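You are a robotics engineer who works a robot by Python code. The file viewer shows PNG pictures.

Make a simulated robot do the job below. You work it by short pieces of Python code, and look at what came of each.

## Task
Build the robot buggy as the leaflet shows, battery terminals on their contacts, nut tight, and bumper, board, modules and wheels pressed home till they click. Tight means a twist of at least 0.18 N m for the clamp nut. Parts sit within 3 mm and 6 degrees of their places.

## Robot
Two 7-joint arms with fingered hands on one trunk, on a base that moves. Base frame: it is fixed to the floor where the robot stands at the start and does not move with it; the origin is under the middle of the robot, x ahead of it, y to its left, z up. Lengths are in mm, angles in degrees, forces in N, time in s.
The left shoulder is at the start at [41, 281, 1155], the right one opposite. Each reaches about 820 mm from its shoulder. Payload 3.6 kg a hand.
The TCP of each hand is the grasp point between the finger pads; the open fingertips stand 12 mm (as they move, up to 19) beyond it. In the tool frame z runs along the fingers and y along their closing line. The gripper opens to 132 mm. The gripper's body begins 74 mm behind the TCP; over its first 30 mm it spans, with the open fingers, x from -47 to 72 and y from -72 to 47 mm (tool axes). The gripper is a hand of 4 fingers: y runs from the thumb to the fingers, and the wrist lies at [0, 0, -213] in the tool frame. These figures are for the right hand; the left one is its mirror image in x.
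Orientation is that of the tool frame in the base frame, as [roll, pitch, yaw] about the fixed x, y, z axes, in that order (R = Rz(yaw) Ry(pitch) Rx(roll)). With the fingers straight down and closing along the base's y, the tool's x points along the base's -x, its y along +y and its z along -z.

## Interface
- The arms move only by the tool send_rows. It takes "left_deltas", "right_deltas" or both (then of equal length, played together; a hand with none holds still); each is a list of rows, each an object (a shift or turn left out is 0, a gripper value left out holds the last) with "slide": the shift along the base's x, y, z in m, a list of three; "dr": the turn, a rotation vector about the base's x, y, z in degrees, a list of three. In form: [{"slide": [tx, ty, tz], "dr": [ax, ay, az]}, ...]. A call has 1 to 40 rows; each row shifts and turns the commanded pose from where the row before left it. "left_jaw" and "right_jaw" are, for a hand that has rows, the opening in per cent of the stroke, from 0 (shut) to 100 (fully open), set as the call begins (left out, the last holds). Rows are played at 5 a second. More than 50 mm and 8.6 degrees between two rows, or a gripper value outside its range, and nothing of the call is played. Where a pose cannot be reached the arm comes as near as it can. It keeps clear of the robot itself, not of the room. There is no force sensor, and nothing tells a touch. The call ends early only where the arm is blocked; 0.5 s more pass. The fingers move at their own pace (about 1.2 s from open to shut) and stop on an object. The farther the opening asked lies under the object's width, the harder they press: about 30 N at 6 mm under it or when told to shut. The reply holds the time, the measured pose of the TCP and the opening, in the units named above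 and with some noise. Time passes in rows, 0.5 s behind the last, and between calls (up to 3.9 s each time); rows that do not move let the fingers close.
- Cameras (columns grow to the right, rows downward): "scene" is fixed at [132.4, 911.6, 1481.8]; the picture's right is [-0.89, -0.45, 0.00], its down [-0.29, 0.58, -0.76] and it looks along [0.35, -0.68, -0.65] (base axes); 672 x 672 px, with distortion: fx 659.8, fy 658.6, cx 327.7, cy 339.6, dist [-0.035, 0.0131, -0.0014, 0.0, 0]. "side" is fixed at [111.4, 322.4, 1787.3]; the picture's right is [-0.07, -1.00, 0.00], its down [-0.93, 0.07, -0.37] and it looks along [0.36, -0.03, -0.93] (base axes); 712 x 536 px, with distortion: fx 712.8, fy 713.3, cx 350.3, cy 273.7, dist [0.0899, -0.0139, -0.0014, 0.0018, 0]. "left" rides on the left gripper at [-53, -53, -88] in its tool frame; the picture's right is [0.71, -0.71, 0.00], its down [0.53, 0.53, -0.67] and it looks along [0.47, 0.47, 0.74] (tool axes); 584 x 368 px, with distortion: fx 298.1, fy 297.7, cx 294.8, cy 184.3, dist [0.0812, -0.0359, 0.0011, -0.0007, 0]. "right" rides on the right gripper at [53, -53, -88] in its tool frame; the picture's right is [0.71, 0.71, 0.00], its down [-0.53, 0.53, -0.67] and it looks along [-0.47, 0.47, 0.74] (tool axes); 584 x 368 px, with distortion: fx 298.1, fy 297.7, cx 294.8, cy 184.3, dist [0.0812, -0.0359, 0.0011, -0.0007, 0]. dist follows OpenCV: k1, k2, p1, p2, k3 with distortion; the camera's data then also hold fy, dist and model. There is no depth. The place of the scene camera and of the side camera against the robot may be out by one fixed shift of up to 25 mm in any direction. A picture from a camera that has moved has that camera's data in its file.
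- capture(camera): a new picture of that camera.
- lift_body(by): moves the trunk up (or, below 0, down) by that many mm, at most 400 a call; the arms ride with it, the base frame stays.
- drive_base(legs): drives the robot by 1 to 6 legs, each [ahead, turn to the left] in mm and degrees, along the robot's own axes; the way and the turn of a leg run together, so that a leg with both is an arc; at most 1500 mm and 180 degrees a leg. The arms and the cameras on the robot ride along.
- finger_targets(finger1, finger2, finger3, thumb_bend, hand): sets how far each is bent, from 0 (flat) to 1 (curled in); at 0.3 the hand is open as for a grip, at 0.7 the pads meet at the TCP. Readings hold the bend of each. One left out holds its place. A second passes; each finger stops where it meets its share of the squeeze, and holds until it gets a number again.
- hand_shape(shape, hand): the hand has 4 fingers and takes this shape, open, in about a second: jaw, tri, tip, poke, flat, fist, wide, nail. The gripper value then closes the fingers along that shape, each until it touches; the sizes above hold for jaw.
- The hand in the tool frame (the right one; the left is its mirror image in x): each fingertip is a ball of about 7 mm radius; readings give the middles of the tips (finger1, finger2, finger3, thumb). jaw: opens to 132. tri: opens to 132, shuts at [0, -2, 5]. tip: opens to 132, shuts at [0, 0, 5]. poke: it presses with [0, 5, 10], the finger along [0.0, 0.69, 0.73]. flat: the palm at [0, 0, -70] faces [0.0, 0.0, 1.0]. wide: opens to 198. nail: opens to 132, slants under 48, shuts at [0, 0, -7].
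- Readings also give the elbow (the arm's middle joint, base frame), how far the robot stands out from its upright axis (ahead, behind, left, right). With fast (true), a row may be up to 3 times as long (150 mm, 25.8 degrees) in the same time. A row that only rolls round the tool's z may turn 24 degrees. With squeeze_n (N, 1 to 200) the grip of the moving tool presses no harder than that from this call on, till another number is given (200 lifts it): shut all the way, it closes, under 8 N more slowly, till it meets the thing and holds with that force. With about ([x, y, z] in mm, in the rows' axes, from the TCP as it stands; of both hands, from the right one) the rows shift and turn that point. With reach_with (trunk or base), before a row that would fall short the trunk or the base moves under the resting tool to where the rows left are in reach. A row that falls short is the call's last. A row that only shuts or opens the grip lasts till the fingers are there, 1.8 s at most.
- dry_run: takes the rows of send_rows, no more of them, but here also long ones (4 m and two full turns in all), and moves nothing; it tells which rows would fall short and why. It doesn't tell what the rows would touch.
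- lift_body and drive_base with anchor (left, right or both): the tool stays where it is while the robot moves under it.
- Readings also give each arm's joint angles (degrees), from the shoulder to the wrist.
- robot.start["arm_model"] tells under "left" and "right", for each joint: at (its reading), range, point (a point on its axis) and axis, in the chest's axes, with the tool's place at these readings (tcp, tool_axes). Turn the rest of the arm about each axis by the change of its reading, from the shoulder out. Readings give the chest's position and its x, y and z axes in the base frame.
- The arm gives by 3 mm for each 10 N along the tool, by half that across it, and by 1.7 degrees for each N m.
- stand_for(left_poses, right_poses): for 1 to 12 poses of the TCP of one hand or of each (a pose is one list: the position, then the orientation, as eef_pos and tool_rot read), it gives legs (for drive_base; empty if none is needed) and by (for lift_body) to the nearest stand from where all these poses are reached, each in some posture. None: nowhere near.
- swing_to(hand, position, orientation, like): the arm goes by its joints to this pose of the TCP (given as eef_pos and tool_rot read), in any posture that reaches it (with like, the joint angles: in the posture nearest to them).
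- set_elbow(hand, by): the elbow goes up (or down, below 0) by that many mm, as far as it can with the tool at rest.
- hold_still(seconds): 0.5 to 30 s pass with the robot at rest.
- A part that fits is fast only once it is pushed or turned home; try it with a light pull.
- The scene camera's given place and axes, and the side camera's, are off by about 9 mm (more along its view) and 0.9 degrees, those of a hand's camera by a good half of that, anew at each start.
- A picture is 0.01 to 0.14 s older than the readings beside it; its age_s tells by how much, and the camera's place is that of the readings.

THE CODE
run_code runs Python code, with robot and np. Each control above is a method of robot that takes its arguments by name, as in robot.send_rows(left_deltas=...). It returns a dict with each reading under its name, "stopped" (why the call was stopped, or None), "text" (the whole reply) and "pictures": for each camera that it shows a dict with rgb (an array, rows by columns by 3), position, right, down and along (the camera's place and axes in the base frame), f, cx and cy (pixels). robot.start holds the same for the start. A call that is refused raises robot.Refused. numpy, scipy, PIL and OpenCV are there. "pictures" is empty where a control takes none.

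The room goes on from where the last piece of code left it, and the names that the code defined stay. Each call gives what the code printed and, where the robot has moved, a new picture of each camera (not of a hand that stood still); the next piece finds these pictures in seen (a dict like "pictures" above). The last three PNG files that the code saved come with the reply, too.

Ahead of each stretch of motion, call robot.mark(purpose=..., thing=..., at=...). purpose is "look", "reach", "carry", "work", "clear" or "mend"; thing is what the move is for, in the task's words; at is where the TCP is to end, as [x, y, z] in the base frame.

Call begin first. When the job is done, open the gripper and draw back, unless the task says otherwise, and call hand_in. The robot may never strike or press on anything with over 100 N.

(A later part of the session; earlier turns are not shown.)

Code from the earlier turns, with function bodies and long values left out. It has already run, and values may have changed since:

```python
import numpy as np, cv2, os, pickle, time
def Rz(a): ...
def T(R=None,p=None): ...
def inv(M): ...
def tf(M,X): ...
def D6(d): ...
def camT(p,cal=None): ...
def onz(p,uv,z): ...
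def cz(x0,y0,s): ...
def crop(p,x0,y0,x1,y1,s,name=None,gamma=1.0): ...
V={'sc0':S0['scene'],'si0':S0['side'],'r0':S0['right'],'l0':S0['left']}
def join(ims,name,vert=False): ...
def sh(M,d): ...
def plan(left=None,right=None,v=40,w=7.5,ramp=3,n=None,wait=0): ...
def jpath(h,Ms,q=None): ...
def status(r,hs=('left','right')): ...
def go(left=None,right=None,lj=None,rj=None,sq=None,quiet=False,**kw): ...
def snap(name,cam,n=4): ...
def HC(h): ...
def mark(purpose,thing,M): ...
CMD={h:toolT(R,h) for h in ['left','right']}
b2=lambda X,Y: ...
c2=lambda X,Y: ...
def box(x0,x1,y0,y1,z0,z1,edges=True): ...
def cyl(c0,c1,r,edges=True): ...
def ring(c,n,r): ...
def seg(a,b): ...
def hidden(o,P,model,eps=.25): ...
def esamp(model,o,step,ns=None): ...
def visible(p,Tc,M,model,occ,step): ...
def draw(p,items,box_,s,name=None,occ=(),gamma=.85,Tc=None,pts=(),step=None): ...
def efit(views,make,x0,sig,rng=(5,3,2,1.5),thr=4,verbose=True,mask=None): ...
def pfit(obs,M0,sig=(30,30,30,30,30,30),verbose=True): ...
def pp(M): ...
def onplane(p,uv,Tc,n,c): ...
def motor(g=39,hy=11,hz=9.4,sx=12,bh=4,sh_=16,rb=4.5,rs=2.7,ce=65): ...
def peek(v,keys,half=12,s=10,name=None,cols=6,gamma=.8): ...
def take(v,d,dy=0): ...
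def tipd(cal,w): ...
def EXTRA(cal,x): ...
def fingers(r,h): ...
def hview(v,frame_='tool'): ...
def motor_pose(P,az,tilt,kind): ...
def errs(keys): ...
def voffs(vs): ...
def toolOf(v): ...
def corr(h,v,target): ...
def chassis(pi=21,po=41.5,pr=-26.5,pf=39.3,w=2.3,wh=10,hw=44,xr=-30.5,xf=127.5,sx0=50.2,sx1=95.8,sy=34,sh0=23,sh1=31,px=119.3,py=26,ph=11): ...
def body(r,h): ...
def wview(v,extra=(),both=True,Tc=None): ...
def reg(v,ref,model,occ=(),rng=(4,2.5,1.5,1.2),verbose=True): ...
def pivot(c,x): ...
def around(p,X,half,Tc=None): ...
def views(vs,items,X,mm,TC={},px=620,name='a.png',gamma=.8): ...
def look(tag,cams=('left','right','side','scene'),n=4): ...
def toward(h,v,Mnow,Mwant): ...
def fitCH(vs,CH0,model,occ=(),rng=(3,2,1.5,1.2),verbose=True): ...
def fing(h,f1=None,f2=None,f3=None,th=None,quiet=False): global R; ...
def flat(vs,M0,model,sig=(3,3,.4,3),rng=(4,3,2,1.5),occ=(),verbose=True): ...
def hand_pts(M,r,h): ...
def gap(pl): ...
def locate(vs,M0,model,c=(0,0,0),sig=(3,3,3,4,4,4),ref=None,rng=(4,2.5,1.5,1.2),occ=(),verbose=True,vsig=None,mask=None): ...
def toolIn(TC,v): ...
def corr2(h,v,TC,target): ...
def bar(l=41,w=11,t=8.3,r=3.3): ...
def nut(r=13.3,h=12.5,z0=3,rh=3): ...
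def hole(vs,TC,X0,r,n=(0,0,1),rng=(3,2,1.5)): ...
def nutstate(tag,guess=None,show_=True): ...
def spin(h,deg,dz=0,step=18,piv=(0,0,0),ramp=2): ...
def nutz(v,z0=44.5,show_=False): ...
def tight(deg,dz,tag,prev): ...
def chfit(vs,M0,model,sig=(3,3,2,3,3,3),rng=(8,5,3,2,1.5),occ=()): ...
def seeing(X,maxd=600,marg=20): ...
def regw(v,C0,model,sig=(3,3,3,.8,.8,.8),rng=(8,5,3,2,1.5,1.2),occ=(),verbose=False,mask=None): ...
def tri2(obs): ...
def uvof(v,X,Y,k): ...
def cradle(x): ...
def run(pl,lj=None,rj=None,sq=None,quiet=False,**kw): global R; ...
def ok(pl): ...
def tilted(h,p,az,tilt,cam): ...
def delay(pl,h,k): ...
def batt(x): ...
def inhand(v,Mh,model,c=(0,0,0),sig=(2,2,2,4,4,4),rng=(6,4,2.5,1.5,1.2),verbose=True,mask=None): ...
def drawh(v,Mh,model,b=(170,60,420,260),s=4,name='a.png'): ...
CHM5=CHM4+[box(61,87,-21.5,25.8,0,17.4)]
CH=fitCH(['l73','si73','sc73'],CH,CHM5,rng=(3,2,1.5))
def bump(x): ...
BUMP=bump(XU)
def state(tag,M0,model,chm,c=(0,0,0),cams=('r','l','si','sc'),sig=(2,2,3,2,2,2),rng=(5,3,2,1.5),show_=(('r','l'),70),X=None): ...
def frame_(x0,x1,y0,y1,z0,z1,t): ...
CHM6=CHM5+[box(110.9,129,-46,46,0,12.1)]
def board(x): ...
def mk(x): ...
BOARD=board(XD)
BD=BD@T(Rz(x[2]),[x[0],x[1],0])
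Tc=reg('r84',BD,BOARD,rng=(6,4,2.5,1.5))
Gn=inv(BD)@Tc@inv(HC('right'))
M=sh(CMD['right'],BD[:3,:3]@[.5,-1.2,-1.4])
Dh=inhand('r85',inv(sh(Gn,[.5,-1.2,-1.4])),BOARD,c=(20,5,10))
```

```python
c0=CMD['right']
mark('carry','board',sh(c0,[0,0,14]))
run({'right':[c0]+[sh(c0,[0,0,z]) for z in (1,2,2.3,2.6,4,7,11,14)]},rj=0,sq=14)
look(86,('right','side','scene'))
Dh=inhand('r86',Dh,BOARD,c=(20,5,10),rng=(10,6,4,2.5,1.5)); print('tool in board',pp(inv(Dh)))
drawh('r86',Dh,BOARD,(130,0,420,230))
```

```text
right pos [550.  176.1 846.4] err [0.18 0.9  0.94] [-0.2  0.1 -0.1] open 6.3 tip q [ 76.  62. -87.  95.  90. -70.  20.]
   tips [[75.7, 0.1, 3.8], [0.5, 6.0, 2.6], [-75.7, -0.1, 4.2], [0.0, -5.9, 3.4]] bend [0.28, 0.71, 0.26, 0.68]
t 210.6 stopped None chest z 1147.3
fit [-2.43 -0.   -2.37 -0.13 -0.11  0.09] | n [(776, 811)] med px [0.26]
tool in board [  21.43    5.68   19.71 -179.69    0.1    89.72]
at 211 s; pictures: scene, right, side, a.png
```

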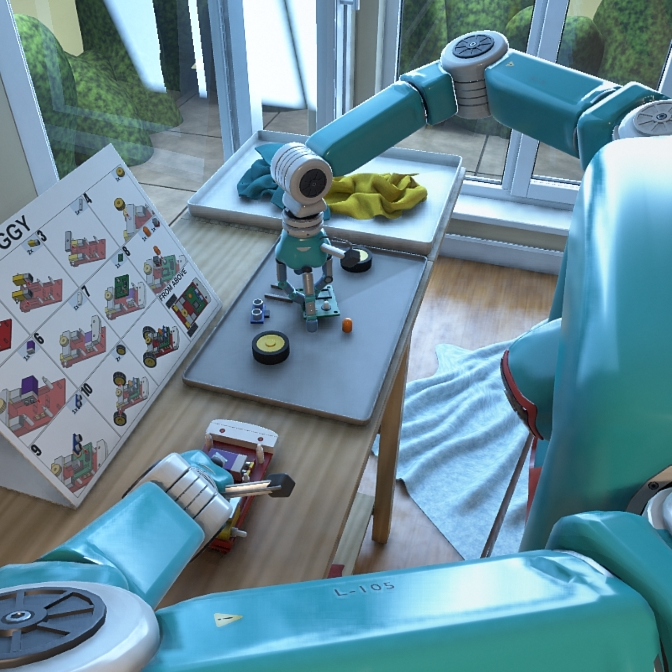

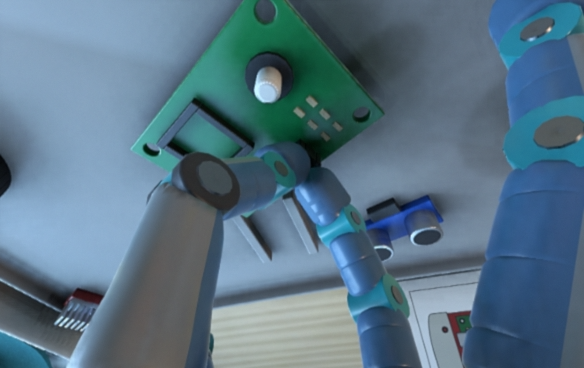

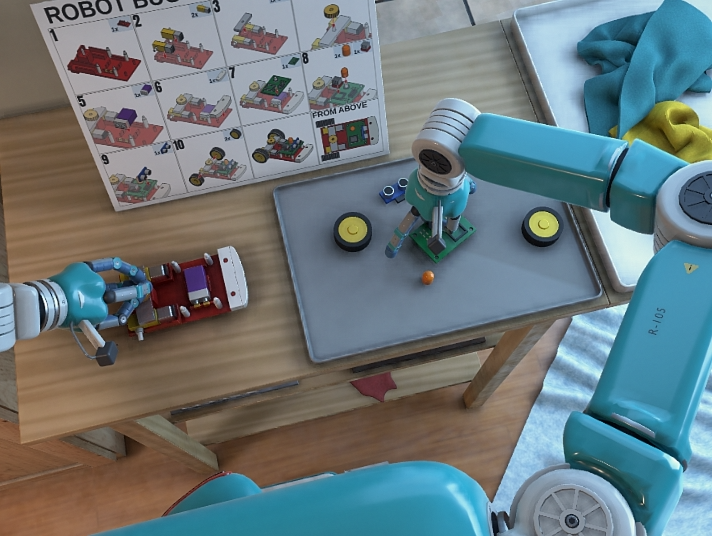

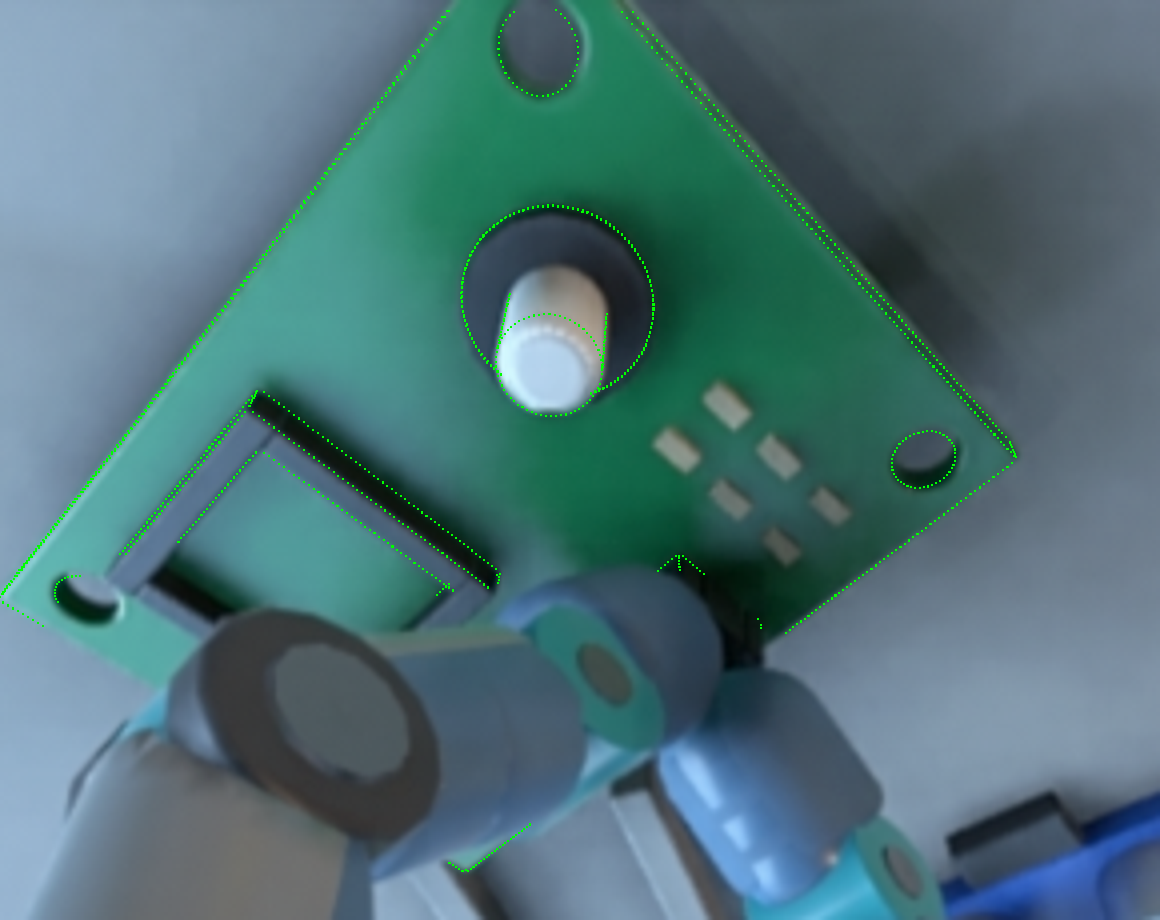

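```python
R=robot.hold_still(seconds=0.8)
look(87,('right',))
Dh2=inhand('r87',Dh,BOARD,c=(20,5,10)); print('tool in board',pp(inv(Dh2))); status(R,('right',))
Dh=Dh2
CH=fitCH(['si86','sc86','l82'],CH,CHM6,rng=(3,2,1.5)); print(pp(CH))
SD=CH@T(None,[73.3,0,23.2]); PD=SD@inv(Dh)
pl=plan(right=[sh(CMD['right'],[0,0,22]),T(PD[:3,:3],[495,440,890]),sh(PD,[0,0,20]),sh(PD,[0,0,14.5])],v=30,w=7)
gap(pl); print(jpath('right',pl['right'])[::4].round(0)); ok(pl)
for M in pl['right'][-7:]: print(tf(inv(CH)@M@Dh,[[-29,0,0],[29,0,0]]).round(1).tolist())
```

```text
fit [-0.   -0.06 -0.05 -0.2  -0.12 -0.04] | n [(759, 809)] med px [0.23]
tool in board [  21.45    5.7    19.76 -179.57   -0.1    89.76]
right pos [549.6 175.3 844.3] err [-0.22  0.1  -1.16] [-0.2  0.1 -0.1] open 6.3 tip q [ 76.  62. -87.  95.  90. -70.  20.]
   tips [[75.7, 0.1, 3.8], [0.5, 6.0, 2.6], [-75.7, -0.1, 4.2], [0.0, -5.9, 3.4]] bend [0.28, 0.71, 0.26, 0.68]
t 211.4 stopped None chest z 1147.3
fit [-0.52 -0.94  0.02] | n [(1040, 1073), (548, 573), (1486, 1651)] med px [0.33, 0.43, 0.46]
[463.59 585.18 825.49   0.     0.   -79.26]
hand gap [322. 320. 316. 299. 280. 264. 248. 226. 204. 184. 166. 150. 136. 125. 117. 111. 108. 102.  87.  68.  43.  29.  29.]
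lowest L [859. 859. 859. 859. 859. 859. 859. 859. 859. 859. 859. 859. 859. 859. 859. 859. 859. 859. 859. 859. 859. 859. 859.]
lowest R [825. 832. 847. 848. 850. 851. 852. 854. 855. 856. 858. 859. 860. 862. 863. 864. 866. 867. 869. 869. 868. 868. 862.]
[[ 75.  62. -87.  94.  90. -70.  20.   0.]
 [ 79.  60. -86.  97.  91. -73.  38.   0.]
 [ 81.  53. -86.  97.  90. -74.  74.   0.]
 [ 84.  44. -85.  94.  90. -76. 108.   0.]
 [ 87.  34. -85.  89.  91. -77. 141.   0.]
 [ 90.  21. -84.  78.  92. -78. 162.   0.]]
DRY: ['every row is in reach']
[[146.4, -17.0, 41.0], [201.4, 1.6, 41.1]]
[[127.9, -11.6, 42.4], [184.7, 0.3, 42.5]]
[[110.1, -6.0, 43.8], [167.9, -1.0, 43.8]]
[[89.3, -1.6, 44.5], [147.3, -1.6, 44.5]]
[[62.5, -0.6, 43.7], [120.5, -0.6, 43.7]]
[[45.8, -0.1, 43.2], [103.8, -0.1, 43.2]]
[[44.3, -0.0, 37.7], [102.3, -0.0, 37.7]]
at 211 s; pictures: scene, side
```

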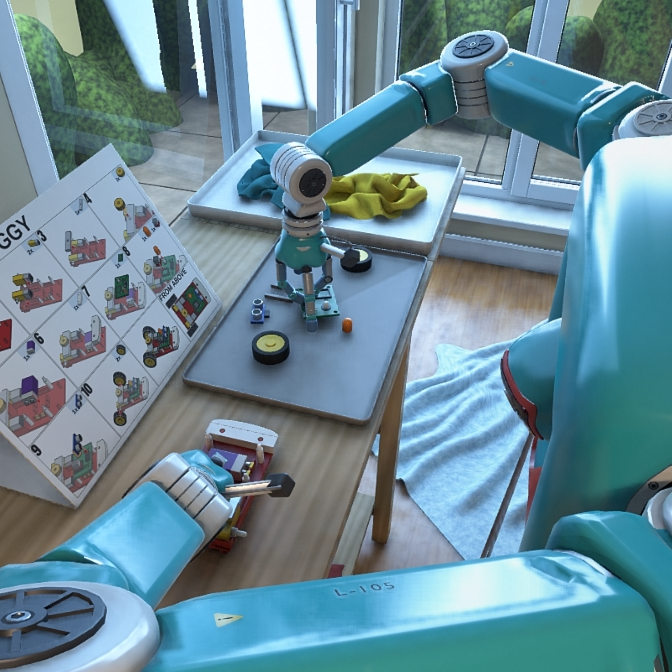

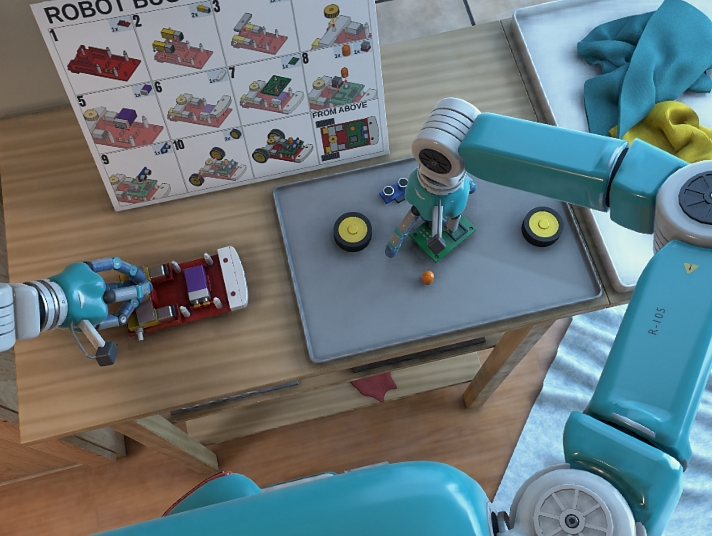

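```python
mark('carry','board',PD)
run(pl)
look(88)
Dh=inhand('r88',Dh,BOARD,c=(20,5,10),rng=(8,5,3,2,1.5)); print('tool in board',pp(inv(Dh)))
Dw,TC=state(88,toolOf('r88')@Dh,BOARD,CHM6,c=(0,0,4),show_=(('r','l'),60))
```

```text
right pos [486.3 493.6 882.1] err [-0.54  0.45 -0.85] [0.25 0.15 0.  ] open 6.3 tip q [ 90.  17. -84.  74.  92. -78. 161.]
   tips [[75.7, 0.1, 3.8], [0.5, 6.0, 2.6], [-75.7, -0.1, 4.2], [0.0, -5.9, 3.4]] bend [0.28, 0.71, 0.26, 0.68]
t 216.4 stopped None chest z 1151.1
fit [-0.25  0.7   0.88  1.36 -0.39  0.18] | n [(765, 822)] med px [0.33]
tool in board [  21.76    5.2    18.86 -179.19    1.26   89.58]
fit [-1.5   0.11 -0.74 -0.77  0.46  0.39] | n [(755, 817), (719, 745), (151, 154), (151, 154), (151, 154), (193, 195), (193, 195), (193, 195)] med px [0.42, 0.44, 0.45, 0.45, 0.45, 0.3, 0.3, 0.3]
part in chassis [71.65  1.09 36.25  0.5   0.23  0.63]
  r88 tool in chassis [  93.21    6.38   55.82 -179.28   -0.25   90.1 ] cmd [94.75  5.7  57.46] in part [  21.54    5.23   19.6  -179.51    0.25   89.47]
  l88 tool in chassis [  1.    -0.63  56.28 146.73  28.8  151.  ] cmd [ 1.1  -0.14 52.38] in part [-70.75  -0.77  19.75 147.1   29.25 150.55]
at 216 s; pictures: scene, right, side, a.png
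```

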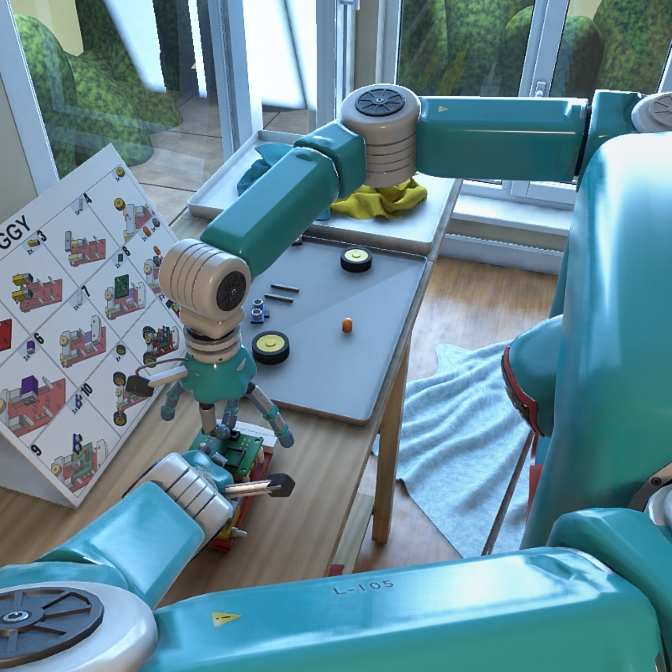

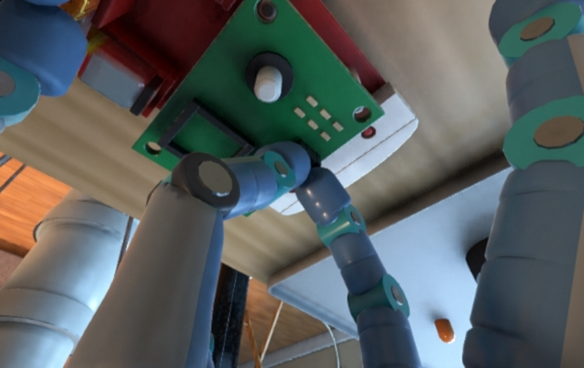

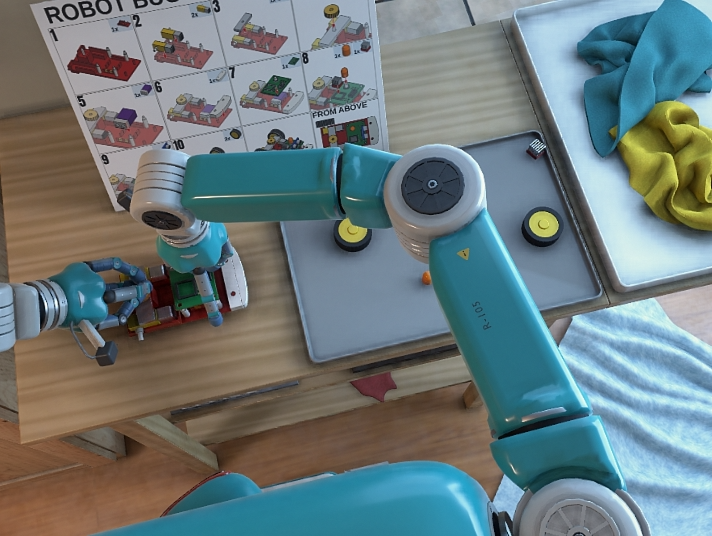

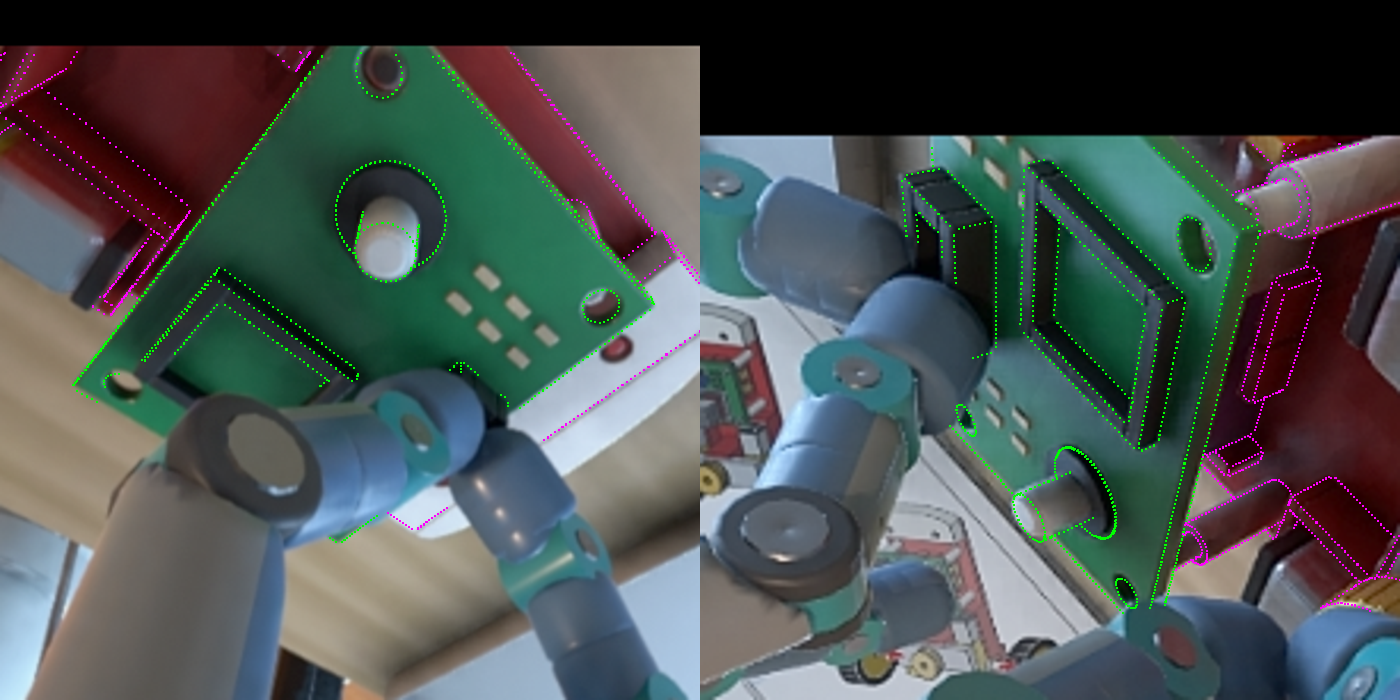

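```python
def moved(M,model):
    out=[]
    for m in model:
        if m[0]=='box': c=tf(M,[m[1],m[2]]); out.append(('box',c.min(0),c.max(0),m[3]))
        elif m[0]=='cyl': out.append(('cyl',tf(M,m[1]),tf(M,m[2]),m[3],m[4]))
        elif m[0]=='ring': out.append(('ring',tf(M,m[1]),M[:3,:3]@m[2],m[3]))
        else: out.append(('seg',tf(M,m[1]),tf(M,m[2])))
    return out
CHM6=CHM5+moved(T(None,[119.05,0,.3]),BUMP)
def joint(vs,M0,model,chm,c=(0,0,0),sig=(3,3,3,2,2,2),rng=(5,3,2,1.5,1.2),TC0=None):
    """part pose and all camera poses at once, in the chassis's frame"""
    T0={v:(TC0 or {}).get(v,camT(V[v])) for v in vs}; piv=tf(M0,c); W=[]; idx=[]
    for i,v in enumerate(vs):
        for k in range(1 if v[0] in 'rl' else 2):
            W+=[wview(v,[(CH,chm)],Tc=T0[v]),wview(v,[(M0,model)],Tc=T0[v])]; idx.append(i)
    Dm=lambda x:T(None,piv)@D6(x)@T(None,-piv)
    def mk(x):
        M=M0@pivot(c,x[:6]); out=[]
        for i in idx: Dd=Dm(x[6+6*i:12+6*i]); out+=[(Dd@M,model),(Dd@CH,chm)]
        return out
    x=efit(W,mk,np.zeros(6+6*len(vs)),np.concatenate([sig]+[[1,1,1,.15,.15,.15] if v[0] in 'rl' else [.5,.5,.3,.03,.03,.1] for v in vs]),rng=rng,verbose=False)
    M=M0@pivot(c,x[:6]); TC={v:inv(Dm(x[6+6*i:12+6*i]))@T0[v] for i,v in enumerate(vs)}
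    print('part in chassis',pp(inv(CH)@M))
    for v in vs:
        if v[0] in 'rl': print(' ',v,'tool in chassis',pp(inv(CH)@toolIn(TC,v)),'cmd',pp(inv(CH)@V[v]['cmd'][V[v]['cam']])[:3],'in part',pp(inv(M)@toolIn(TC,v)))
    return M,TC
Dw,TC=joint(['r88','l88','si88','sc88'],Dw,BOARD,CHM6,c=(0,0,4),TC0={'r88':TC['r88'],'l88':TC['l88']},rng=(3,2,1.5,1.2))
PINS=[ring([X_,Y_,30.6],[0,0,1],2.2) for X_ in(50.3,96.3) for Y_ in(34,-34)]
ims=[draw(V['r88'],[(Dw,BOARD),(CH,PINS,0)],b,14,None,Tc=TC['r88'],gamma=.6) for b in((250,0,284,30),(345,98,379,128),(137,132,171,162))]
join(ims,'b.png')
views(['r88','l88'],[(Dw,BOARD),(CH,CHM6)],tf(Dw,[0,0,0]),70,TC,px=700)
```

```text
part in chassis [71.92  1.23 35.95  0.34  0.1   0.44]
  r88 tool in chassis [  93.77    6.31   54.7  -178.59   -0.24   90.05] cmd [94.75  5.7  57.46] in part [  21.86    5.01   18.75 -178.69    0.1    89.62]
  l88 tool in chassis [  1.02  -0.75  56.44 146.93  28.47 151.44] cmd [ 1.1  -0.14 52.38] in part [-70.95  -1.33  20.38 147.21  28.71 151.14]
at 216 s; pictures: b.png, a.png
```

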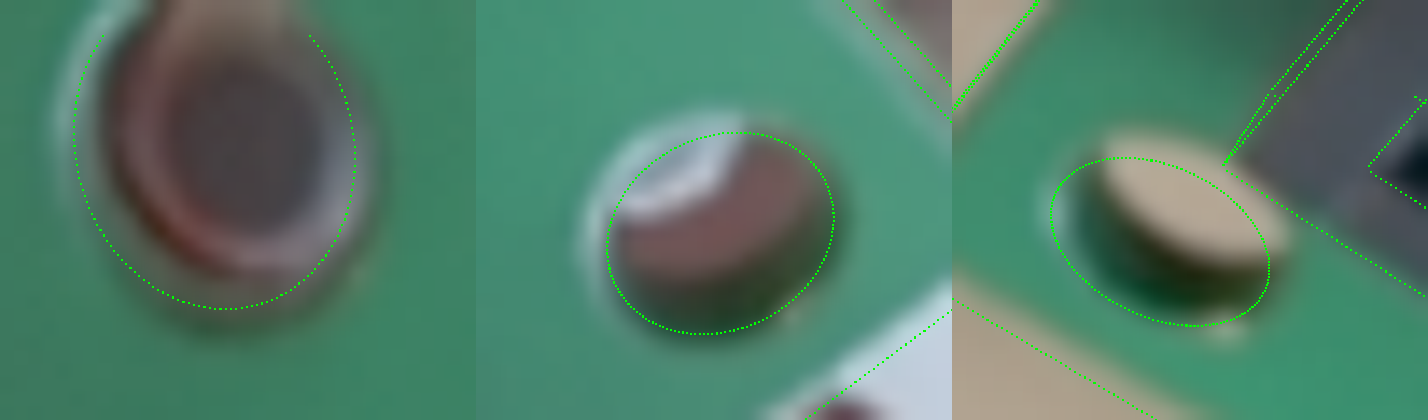

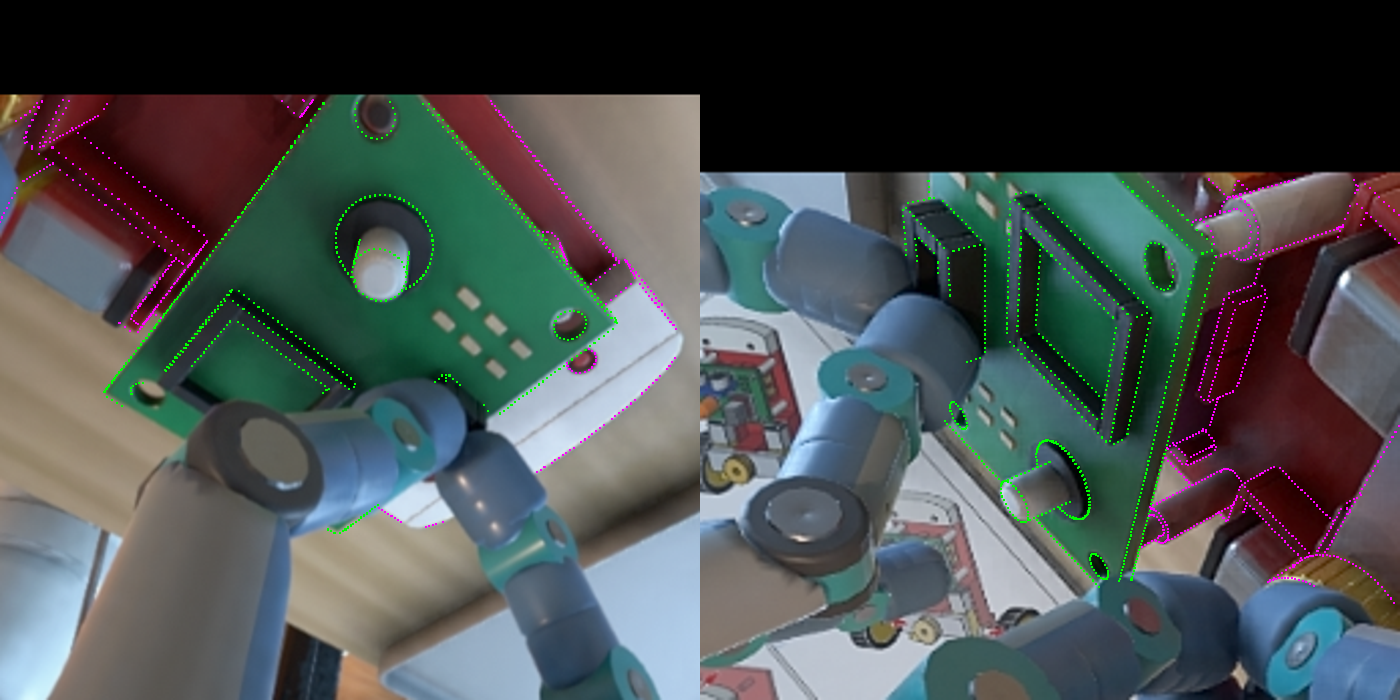

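```python
p=dict(V['r88'],Tfix=TC['r88']); z0=CH[2,3]
c=lambda uv,z:tf(inv(CH),onz(p,[uv],z0+z))
print('rear-left hole',c([266.5,11.3],39.6),'pin',c([267.0,10.1],30.6))
u=cz(345,98,14); print('front-left hole',c(u(724-476,232),39.6))
u=cz(137,132,14); print('rear-right hole',c(u(1175-952,228),39.6))
ims=[draw(V['r88'],[(CH,PINS)],b,14,None,Tc=TC['r88'],gamma=.6) for b in((250,0,284,30),(345,90,379,120))]
ims.append(draw(V['l88'],[(CH,CHM6),(Dw,BOARD)],(225,0,305,50),8.4,None,Tc=TC['l88']))
join(ims,'b.png')
```

```text
rear-left hole [49.19 35.14 39.6 ] pin [49.82 33.59 30.6 ]
front-left hole [94.71 35.5  39.6 ]
rear-right hole [ 49.18 -32.    39.6 ]
at 216 s; pictures: b.png
```

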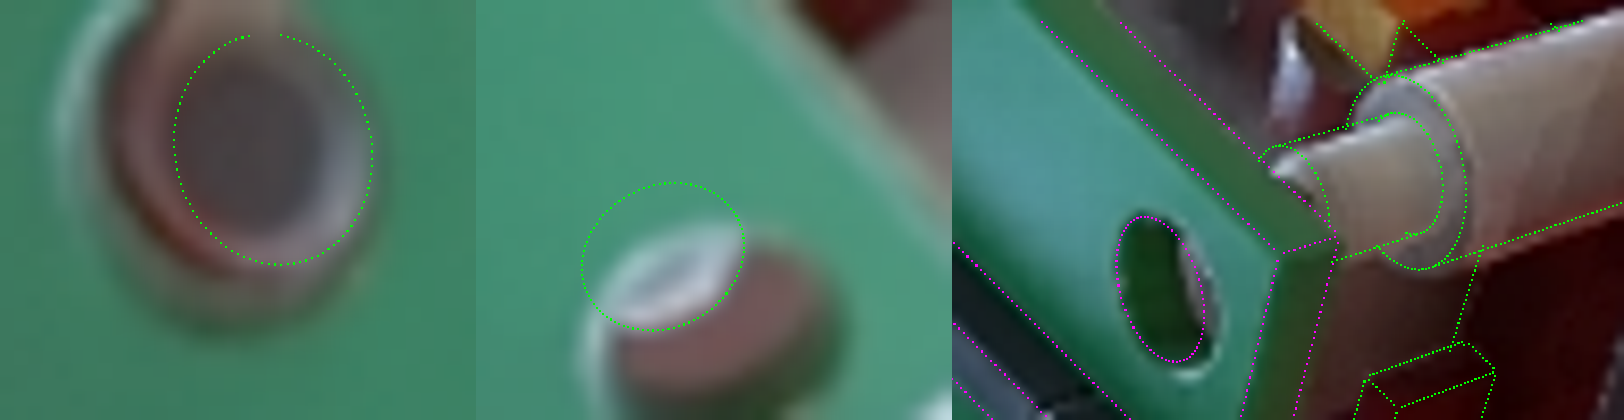

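```python
want=CH@T(Rz(.15),[71.92+1.3,1.23-1.45,32.2])
M=toward('right','r88',Dw,want); M[:3,:3]=Rz(-.25)@CMD['right'][:3,:3]; M[:3,3]=CMD['right'][:3,3]+CH[:3,:3]@[1.3,-1.55,-3.7]
mark('carry','board',sh(M,[0,0,-8]))
run({'right':[CMD['right'],sh(M,[0,0,2]),M]})
look(89)
Dw,TC=joint(['r89','l89','si89','sc89'],want,BOARD,CHM6,c=(0,0,4),TC0={'l89':TC['l88']},rng=(5,3,2,1.5,1.2))
ims=[draw(V['r89'],[(CH,PINS)],b,14,None,Tc=TC['r89'],gamma=.6) for b in((250,0,284,30),(345,98,379,128))]
ims.append(draw(V['l89'],[(CH,CHM6),(Dw,BOARD)],(225,0,305,50),8.4,None,Tc=TC['l89']))
join(ims,'b.png')
```

```text
right pos [486.  493.5 877.4] err [ 0.44  1.92 -1.85] [ 0.15  0.13 -0.35] open 6.3 tip q [ 89.  17. -85.  74.  91. -77. 162.]
   tips [[75.7, 0.1, 3.8], [0.5, 6.0, 2.6], [-75.7, -0.1, 4.2], [0.0, -5.9, 3.4]] bend [0.28, 0.71, 0.26, 0.68]
t 217.1 stopped None chest z 1151.1
part in chassis [72.7  -0.17 31.52  0.16  0.49 -0.15]
  r89 tool in chassis [  94.64    4.82   50.47 -178.62   -0.01   89.54] cmd [96.05  4.15 53.76] in part [  21.76    5.09   19.12 -179.11    0.14   89.69]
  l89 tool in chassis [  1.14  -0.78  56.32 147.03  28.28 151.61] cmd [ 1.1  -0.14 52.38] in part [-71.77  -0.73  24.19 146.92  28.78 151.7 ]
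at 217 s; pictures: scene, right, side, b.png
```

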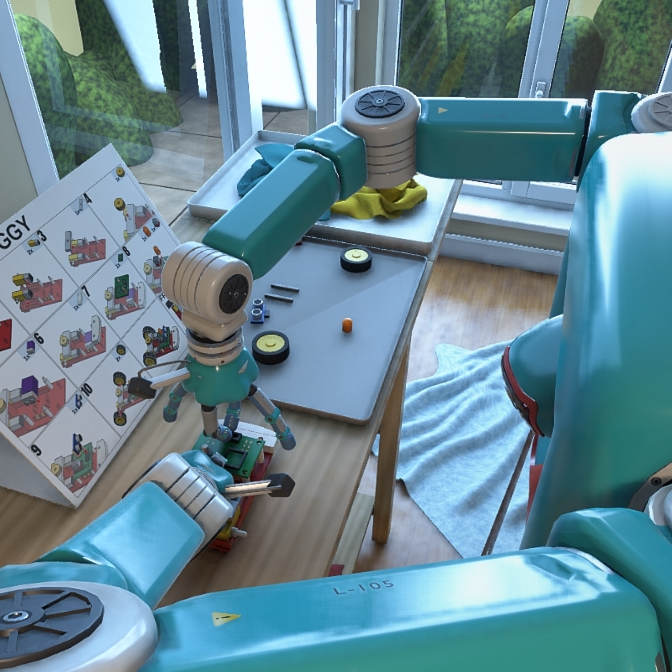

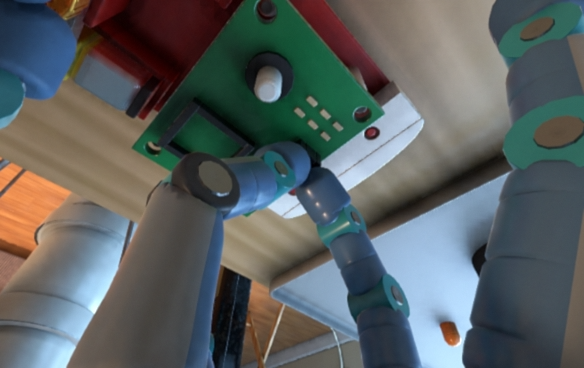

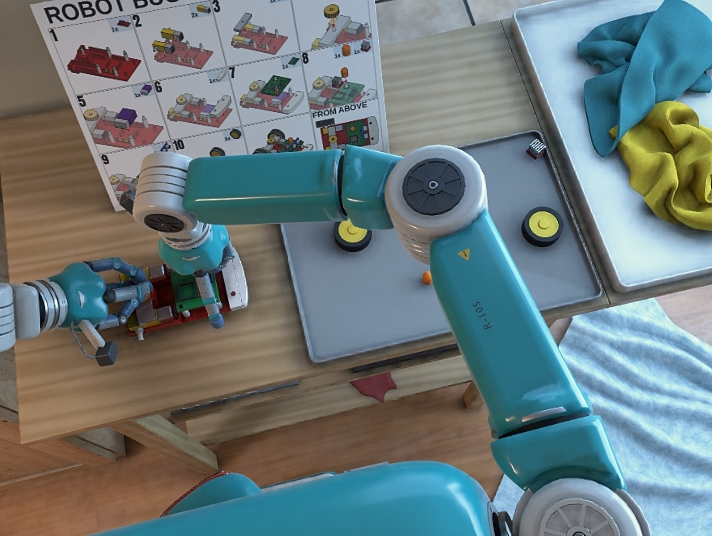

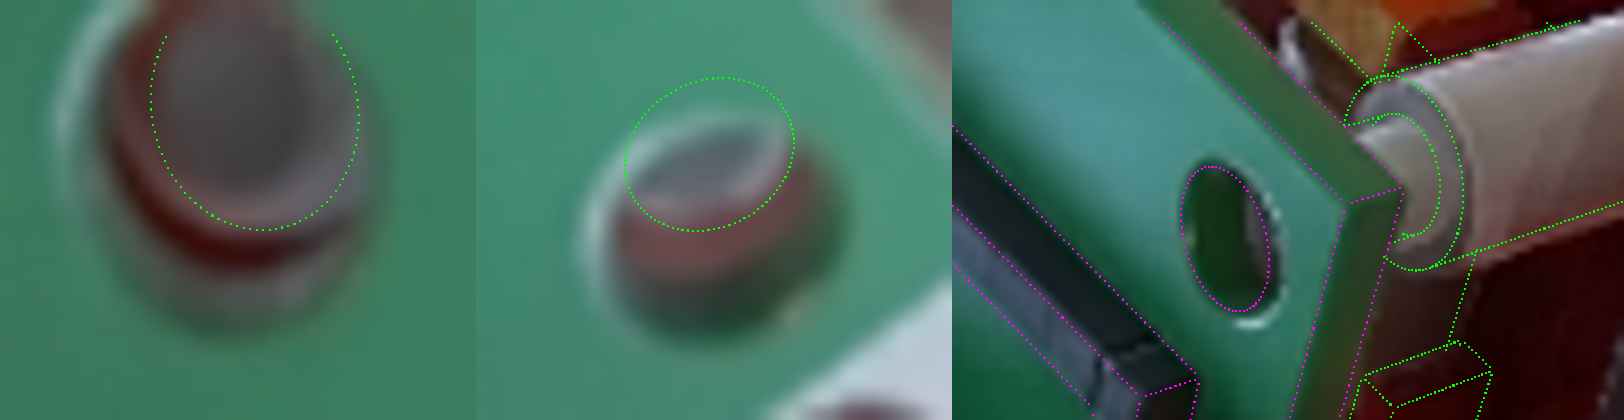

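```python
c0=CMD['right']; d=CH[:3,:3]@[.3,0,0]
pl={'right':[c0]+[sh(c0,d+[0,0,-z]) for z in (1,2.5,4.5,6.5)]}
mark('carry','board',pl['right'][-1])
run(pl)
look(90)
Dw,TC=joint(['r90','l90','si90','sc90'],CH@T(None,[73.2,0,25.5]),BOARD,CHM6,c=(0,0,4),TC0={'l90':TC['l89']},rng=(5,3,2,1.5,1.2))
views(['r90','l90'],[(Dw,BOARD),(CH,CHM6)],tf(Dw,[0,0,0]),60,TC,px=700)
```

```text
right pos [486.  492.  871.1] err [ 0.38  0.71 -1.65] [ 0.15  0.13 -0.25] open 6.3 tip q [ 89.  17. -85.  74.  91. -77. 162.]
   tips [[75.7, 0.1, 3.8], [0.5, 6.0, 2.6], [-75.7, -0.1, 4.2], [0.0, -5.9, 3.4]] bend [0.28, 0.71, 0.26, 0.68]
t 218.4 stopped None chest z 1151.1
part in chassis [72.94 -0.29 24.82  0.07  0.91  0.1 ]
  r90 tool in chassis [  94.89    4.82   44.03 -178.7    -0.12   89.71] cmd [96.35  4.15 47.26] in part [  21.65    5.09   19.55 -179.62   -0.06   89.61]
  l90 tool in chassis [  1.26  -0.69  56.33 147.27  28.13 151.83] cmd [ 1.1  -0.14 52.38] in part [-72.17  -0.24  30.36 146.84  28.96 151.53]
at 218 s; pictures: scene, right, side, a.png
```

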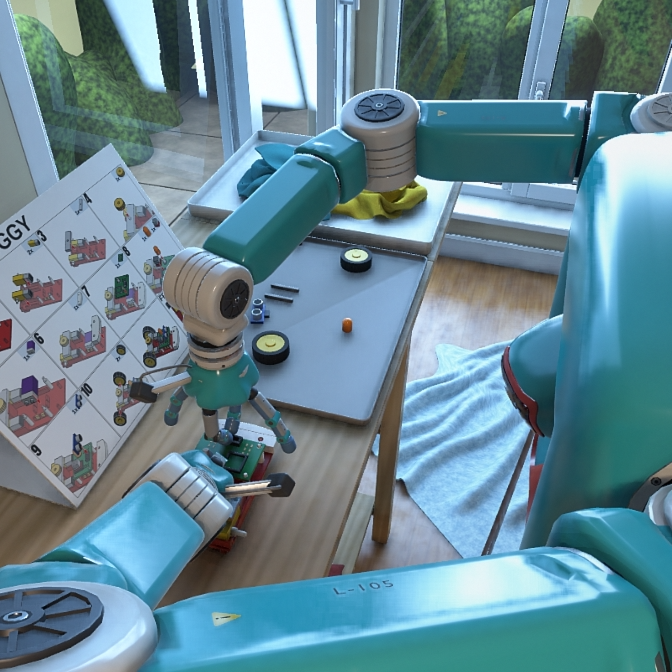

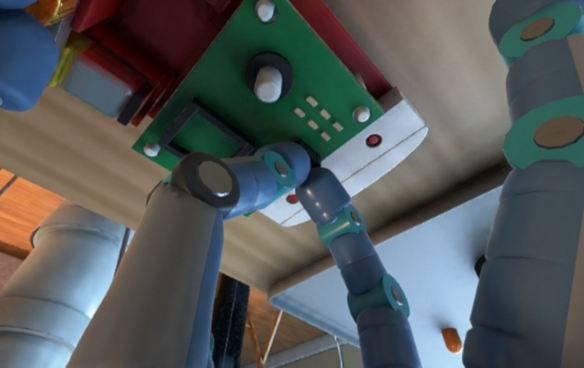

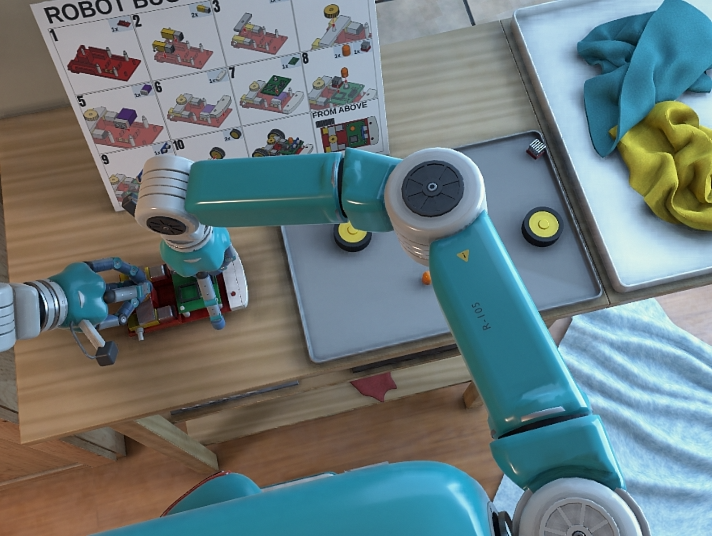

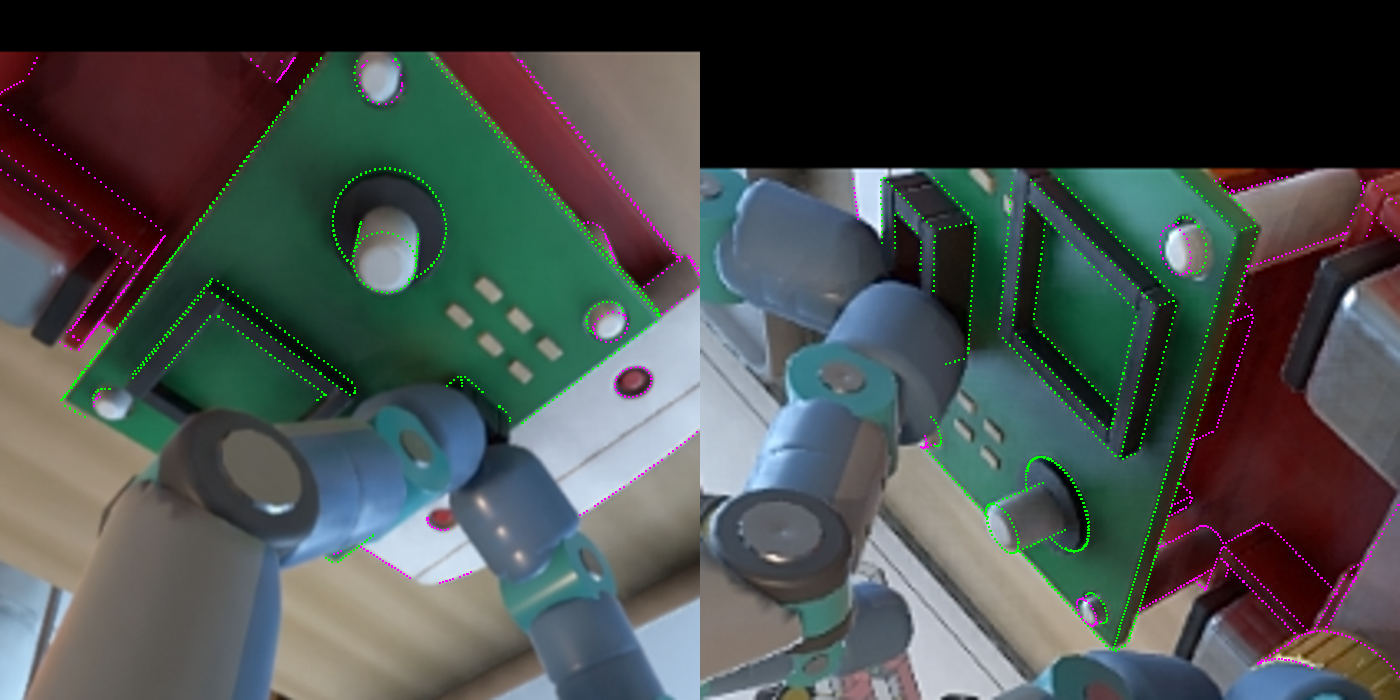

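```python
c0=CMD['right']; Xc=CH[:3,0]; Yc=CH[:3,1]
u1=sh(c0,[0,0,8]); u2=sh(u1,-23.2*Xc-6.5*Yc); p1=sh(u2,[0,0,-8-8.5])
gap({'right':[c0,u1,u2,p1]})
P={h:hand_pts(p1 if h=='right' else CMD[h],R,h) for h in ('left','right')}
d=np.linalg.norm(P['left'][:,None,:3]-P['right'][None,:,:3],axis=2)-P['left'][:,None,3]-P['right'][None,:,3]; i,j=np.unravel_index(d.argmin(),d.shape); print(i,j,tf(inv(CH),P['left'][i,:3]),tf(inv(CH),P['right'][j,:3]))
print(jpath('right',[u1,u2,p1]).round(0))
```

```text
hand gap [28. 29.  7.  3.]
lowest L [859. 859. 859. 859.]
lowest R [852. 860. 860. 844.]
1 59 [11.85 -8.48 62.91] [34.31 -2.06 65.12]
[[ 89.  18. -85.  74.  91. -78. 162.   0.]
 [ 90.  14. -84.  72.  91. -78. 163.   0.]
 [ 89.  13. -85.  71.  90. -77. 163.   0.]]
at 218 s; pictures: none, as the robot has not moved
```

```python
l0=CMD['left']; l1=sh(l0,[0,0,5]); l2=sh(l1,-6*Xc); l3=sh(l2,[0,0,-5])
mark('clear','board',u1)
run({'right':[c0,c0,sh(c0,[0,0,4]),u1],'left':[l0,l0,sh(l0,[0,0,2.5]),l1]},rj=19,quiet=True)
mark('work','board',p1)
run({'right':[u1,sh(u1,-6*Xc-1.7*Yc),sh(u1,-16*Xc-4.5*Yc),u2,sh(u2,[0,0,-3]),sh(u2,[0,0,-6])],'left':[l1,sh(l1,-3*Xc),l2,sh(l2,[0,0,-2.5]),l3,l3]},rj=0,sq=30)
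look(91)
Dw,TC=joint(['r91','l91','si91','sc91'],Dw,BOARD,CHM6,c=(0,0,4),rng=(6,4,3,2,1.5,1.2))
views(['r91','l91'],[(Dw,BOARD),(CH,CHM6)],tf(Dw,[0,0,0]),60,TC,px=700)
```

```text
right pos [475.7 514.2 873.5] err [ 0.79  1.33 -1.25] [ 0.15  0.13 -0.35] open 0.0 tip q [ 89.  13. -84.  71.  91. -78. 163.]
   tips [[89.5, 0.1, -4.3], [-0.3, 4.3, 5.2], [-90.1, -0.2, -4.2], [0.3, -1.9, 2.5]] bend [0.14, 0.71, 0.12, 0.72]
left pos [462.4 589.4 882.6] err [-0.13 -0.57  4.73] [-0.4  -0.07 -0.03] open 5.5 jaw q [  94.   58. -116.  116. -135.   12.  -85.]
   tips [[-9.0, -0.3, 4.8], [0.1, 8.0, 6.5], [8.1, 0.3, 4.7], [-0.2, -7.7, 2.8]] bend [0.69, 0.68, 0.69, 0.68]
t 221.6 stopped None chest z 1149.8
part in chassis [72.61 -0.01 24.47  0.06  0.6   0.2 ]
  r91 tool in chassis [  71.47   -1.52   47.09 -178.58    0.09   89.54] cmd [73.15 -2.35 49.26] in part [  -1.39   -1.48   22.61 -179.18    0.14   89.33]
  l91 tool in chassis [ -5.    -2.52  56.56 147.56  27.9  151.73] cmd [-4.9  -0.14 52.38] in part [-77.95  -2.2   31.27 147.29  28.46 151.4 ]
at 222 s; pictures: scene, right, left, side, a.png
```

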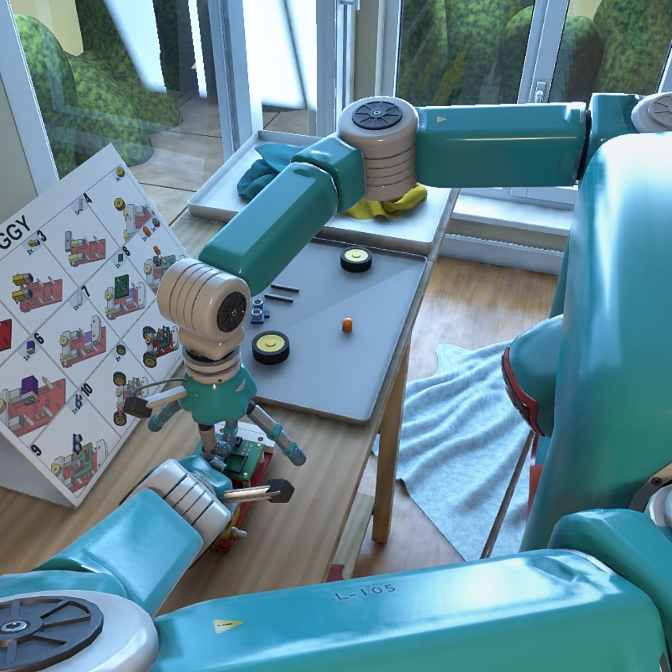

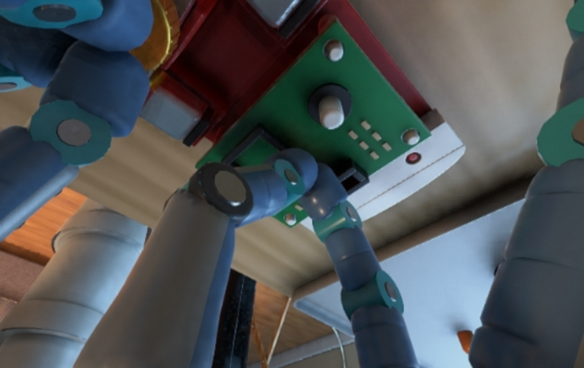

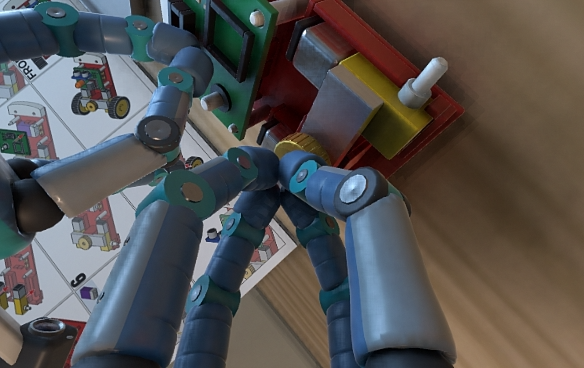

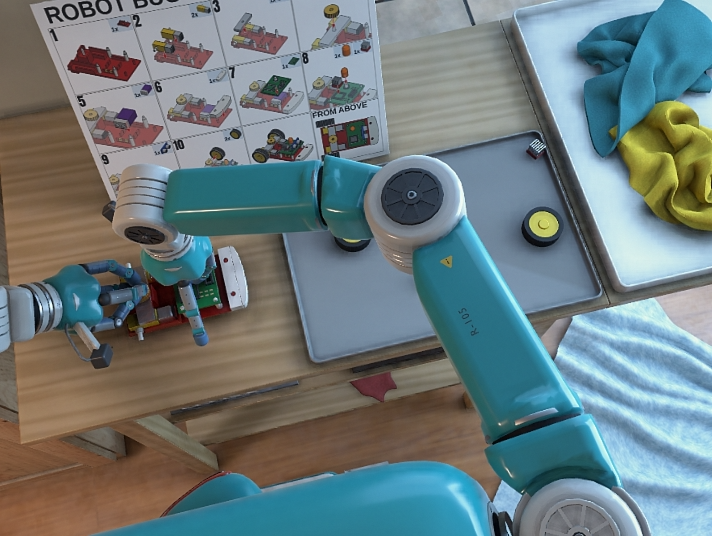

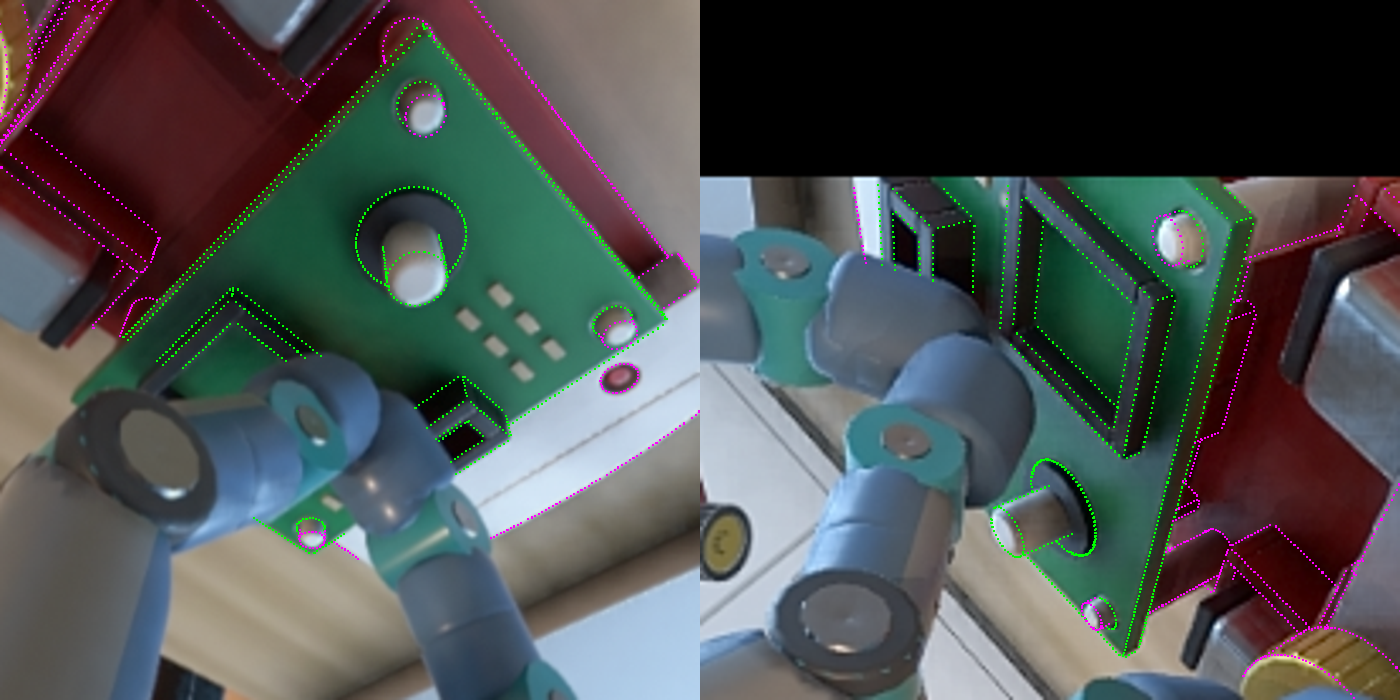

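```python
c0=CMD['right']
pl={'right':[c0]+[sh(c0,[0,0,-z]) for z in (2.5,5,7,9,11,11)]}
mark('work','board',pl['right'][-1])
run(pl)
look(92)
Dw,TC=joint(['r92','l92','si92','sc92'],sh(Dw,[0,0,-.6]),BOARD,CHM6,c=(0,0,4),rng=(6,4,3,2,1.5,1.2))
views(['r92','l92'],[(Dw,BOARD),(CH,CHM6)],tf(Dw,[0,0,0]),60,TC,px=700)
join([crop(V[v],215,0,305,145,4.6,gamma=.7) for v in ('l90','l91','l92')],'b.png')
```

```text
right pos [476.3 514.4 870.6] err [1.39 1.53 6.85] [ 0.22 -0.26 -0.25] open 0.0 tip q [ 90.  14. -86.  71.  92. -76. 163.]
   tips [[76.6, -0.3, 4.0], [-0.4, 3.8, 3.9], [-74.8, -0.3, 4.2], [0.3, -3.2, 2.6]] bend [0.27, 0.72, 0.28, 0.71]
t 222.9 stopped None chest z 1147.8
part in chassis [73.04  0.06 23.23  0.25  0.61  0.15]
  r92 tool in chassis [  72.46   -1.26   42.27 -178.49   -0.21   89.53] cmd [73.15 -2.35 38.26] in part [  -0.79   -1.24   19.04 -179.1     0.03   89.38]
  l92 tool in chassis [ -5.47  -3.26  56.82 147.34  27.8  151.61] cmd [-4.9  -0.14 52.38] in part [-78.87  -2.97  32.76 147.26  28.45 151.42]
at 223 s; pictures: scene, right, side, a.png, b.png
```

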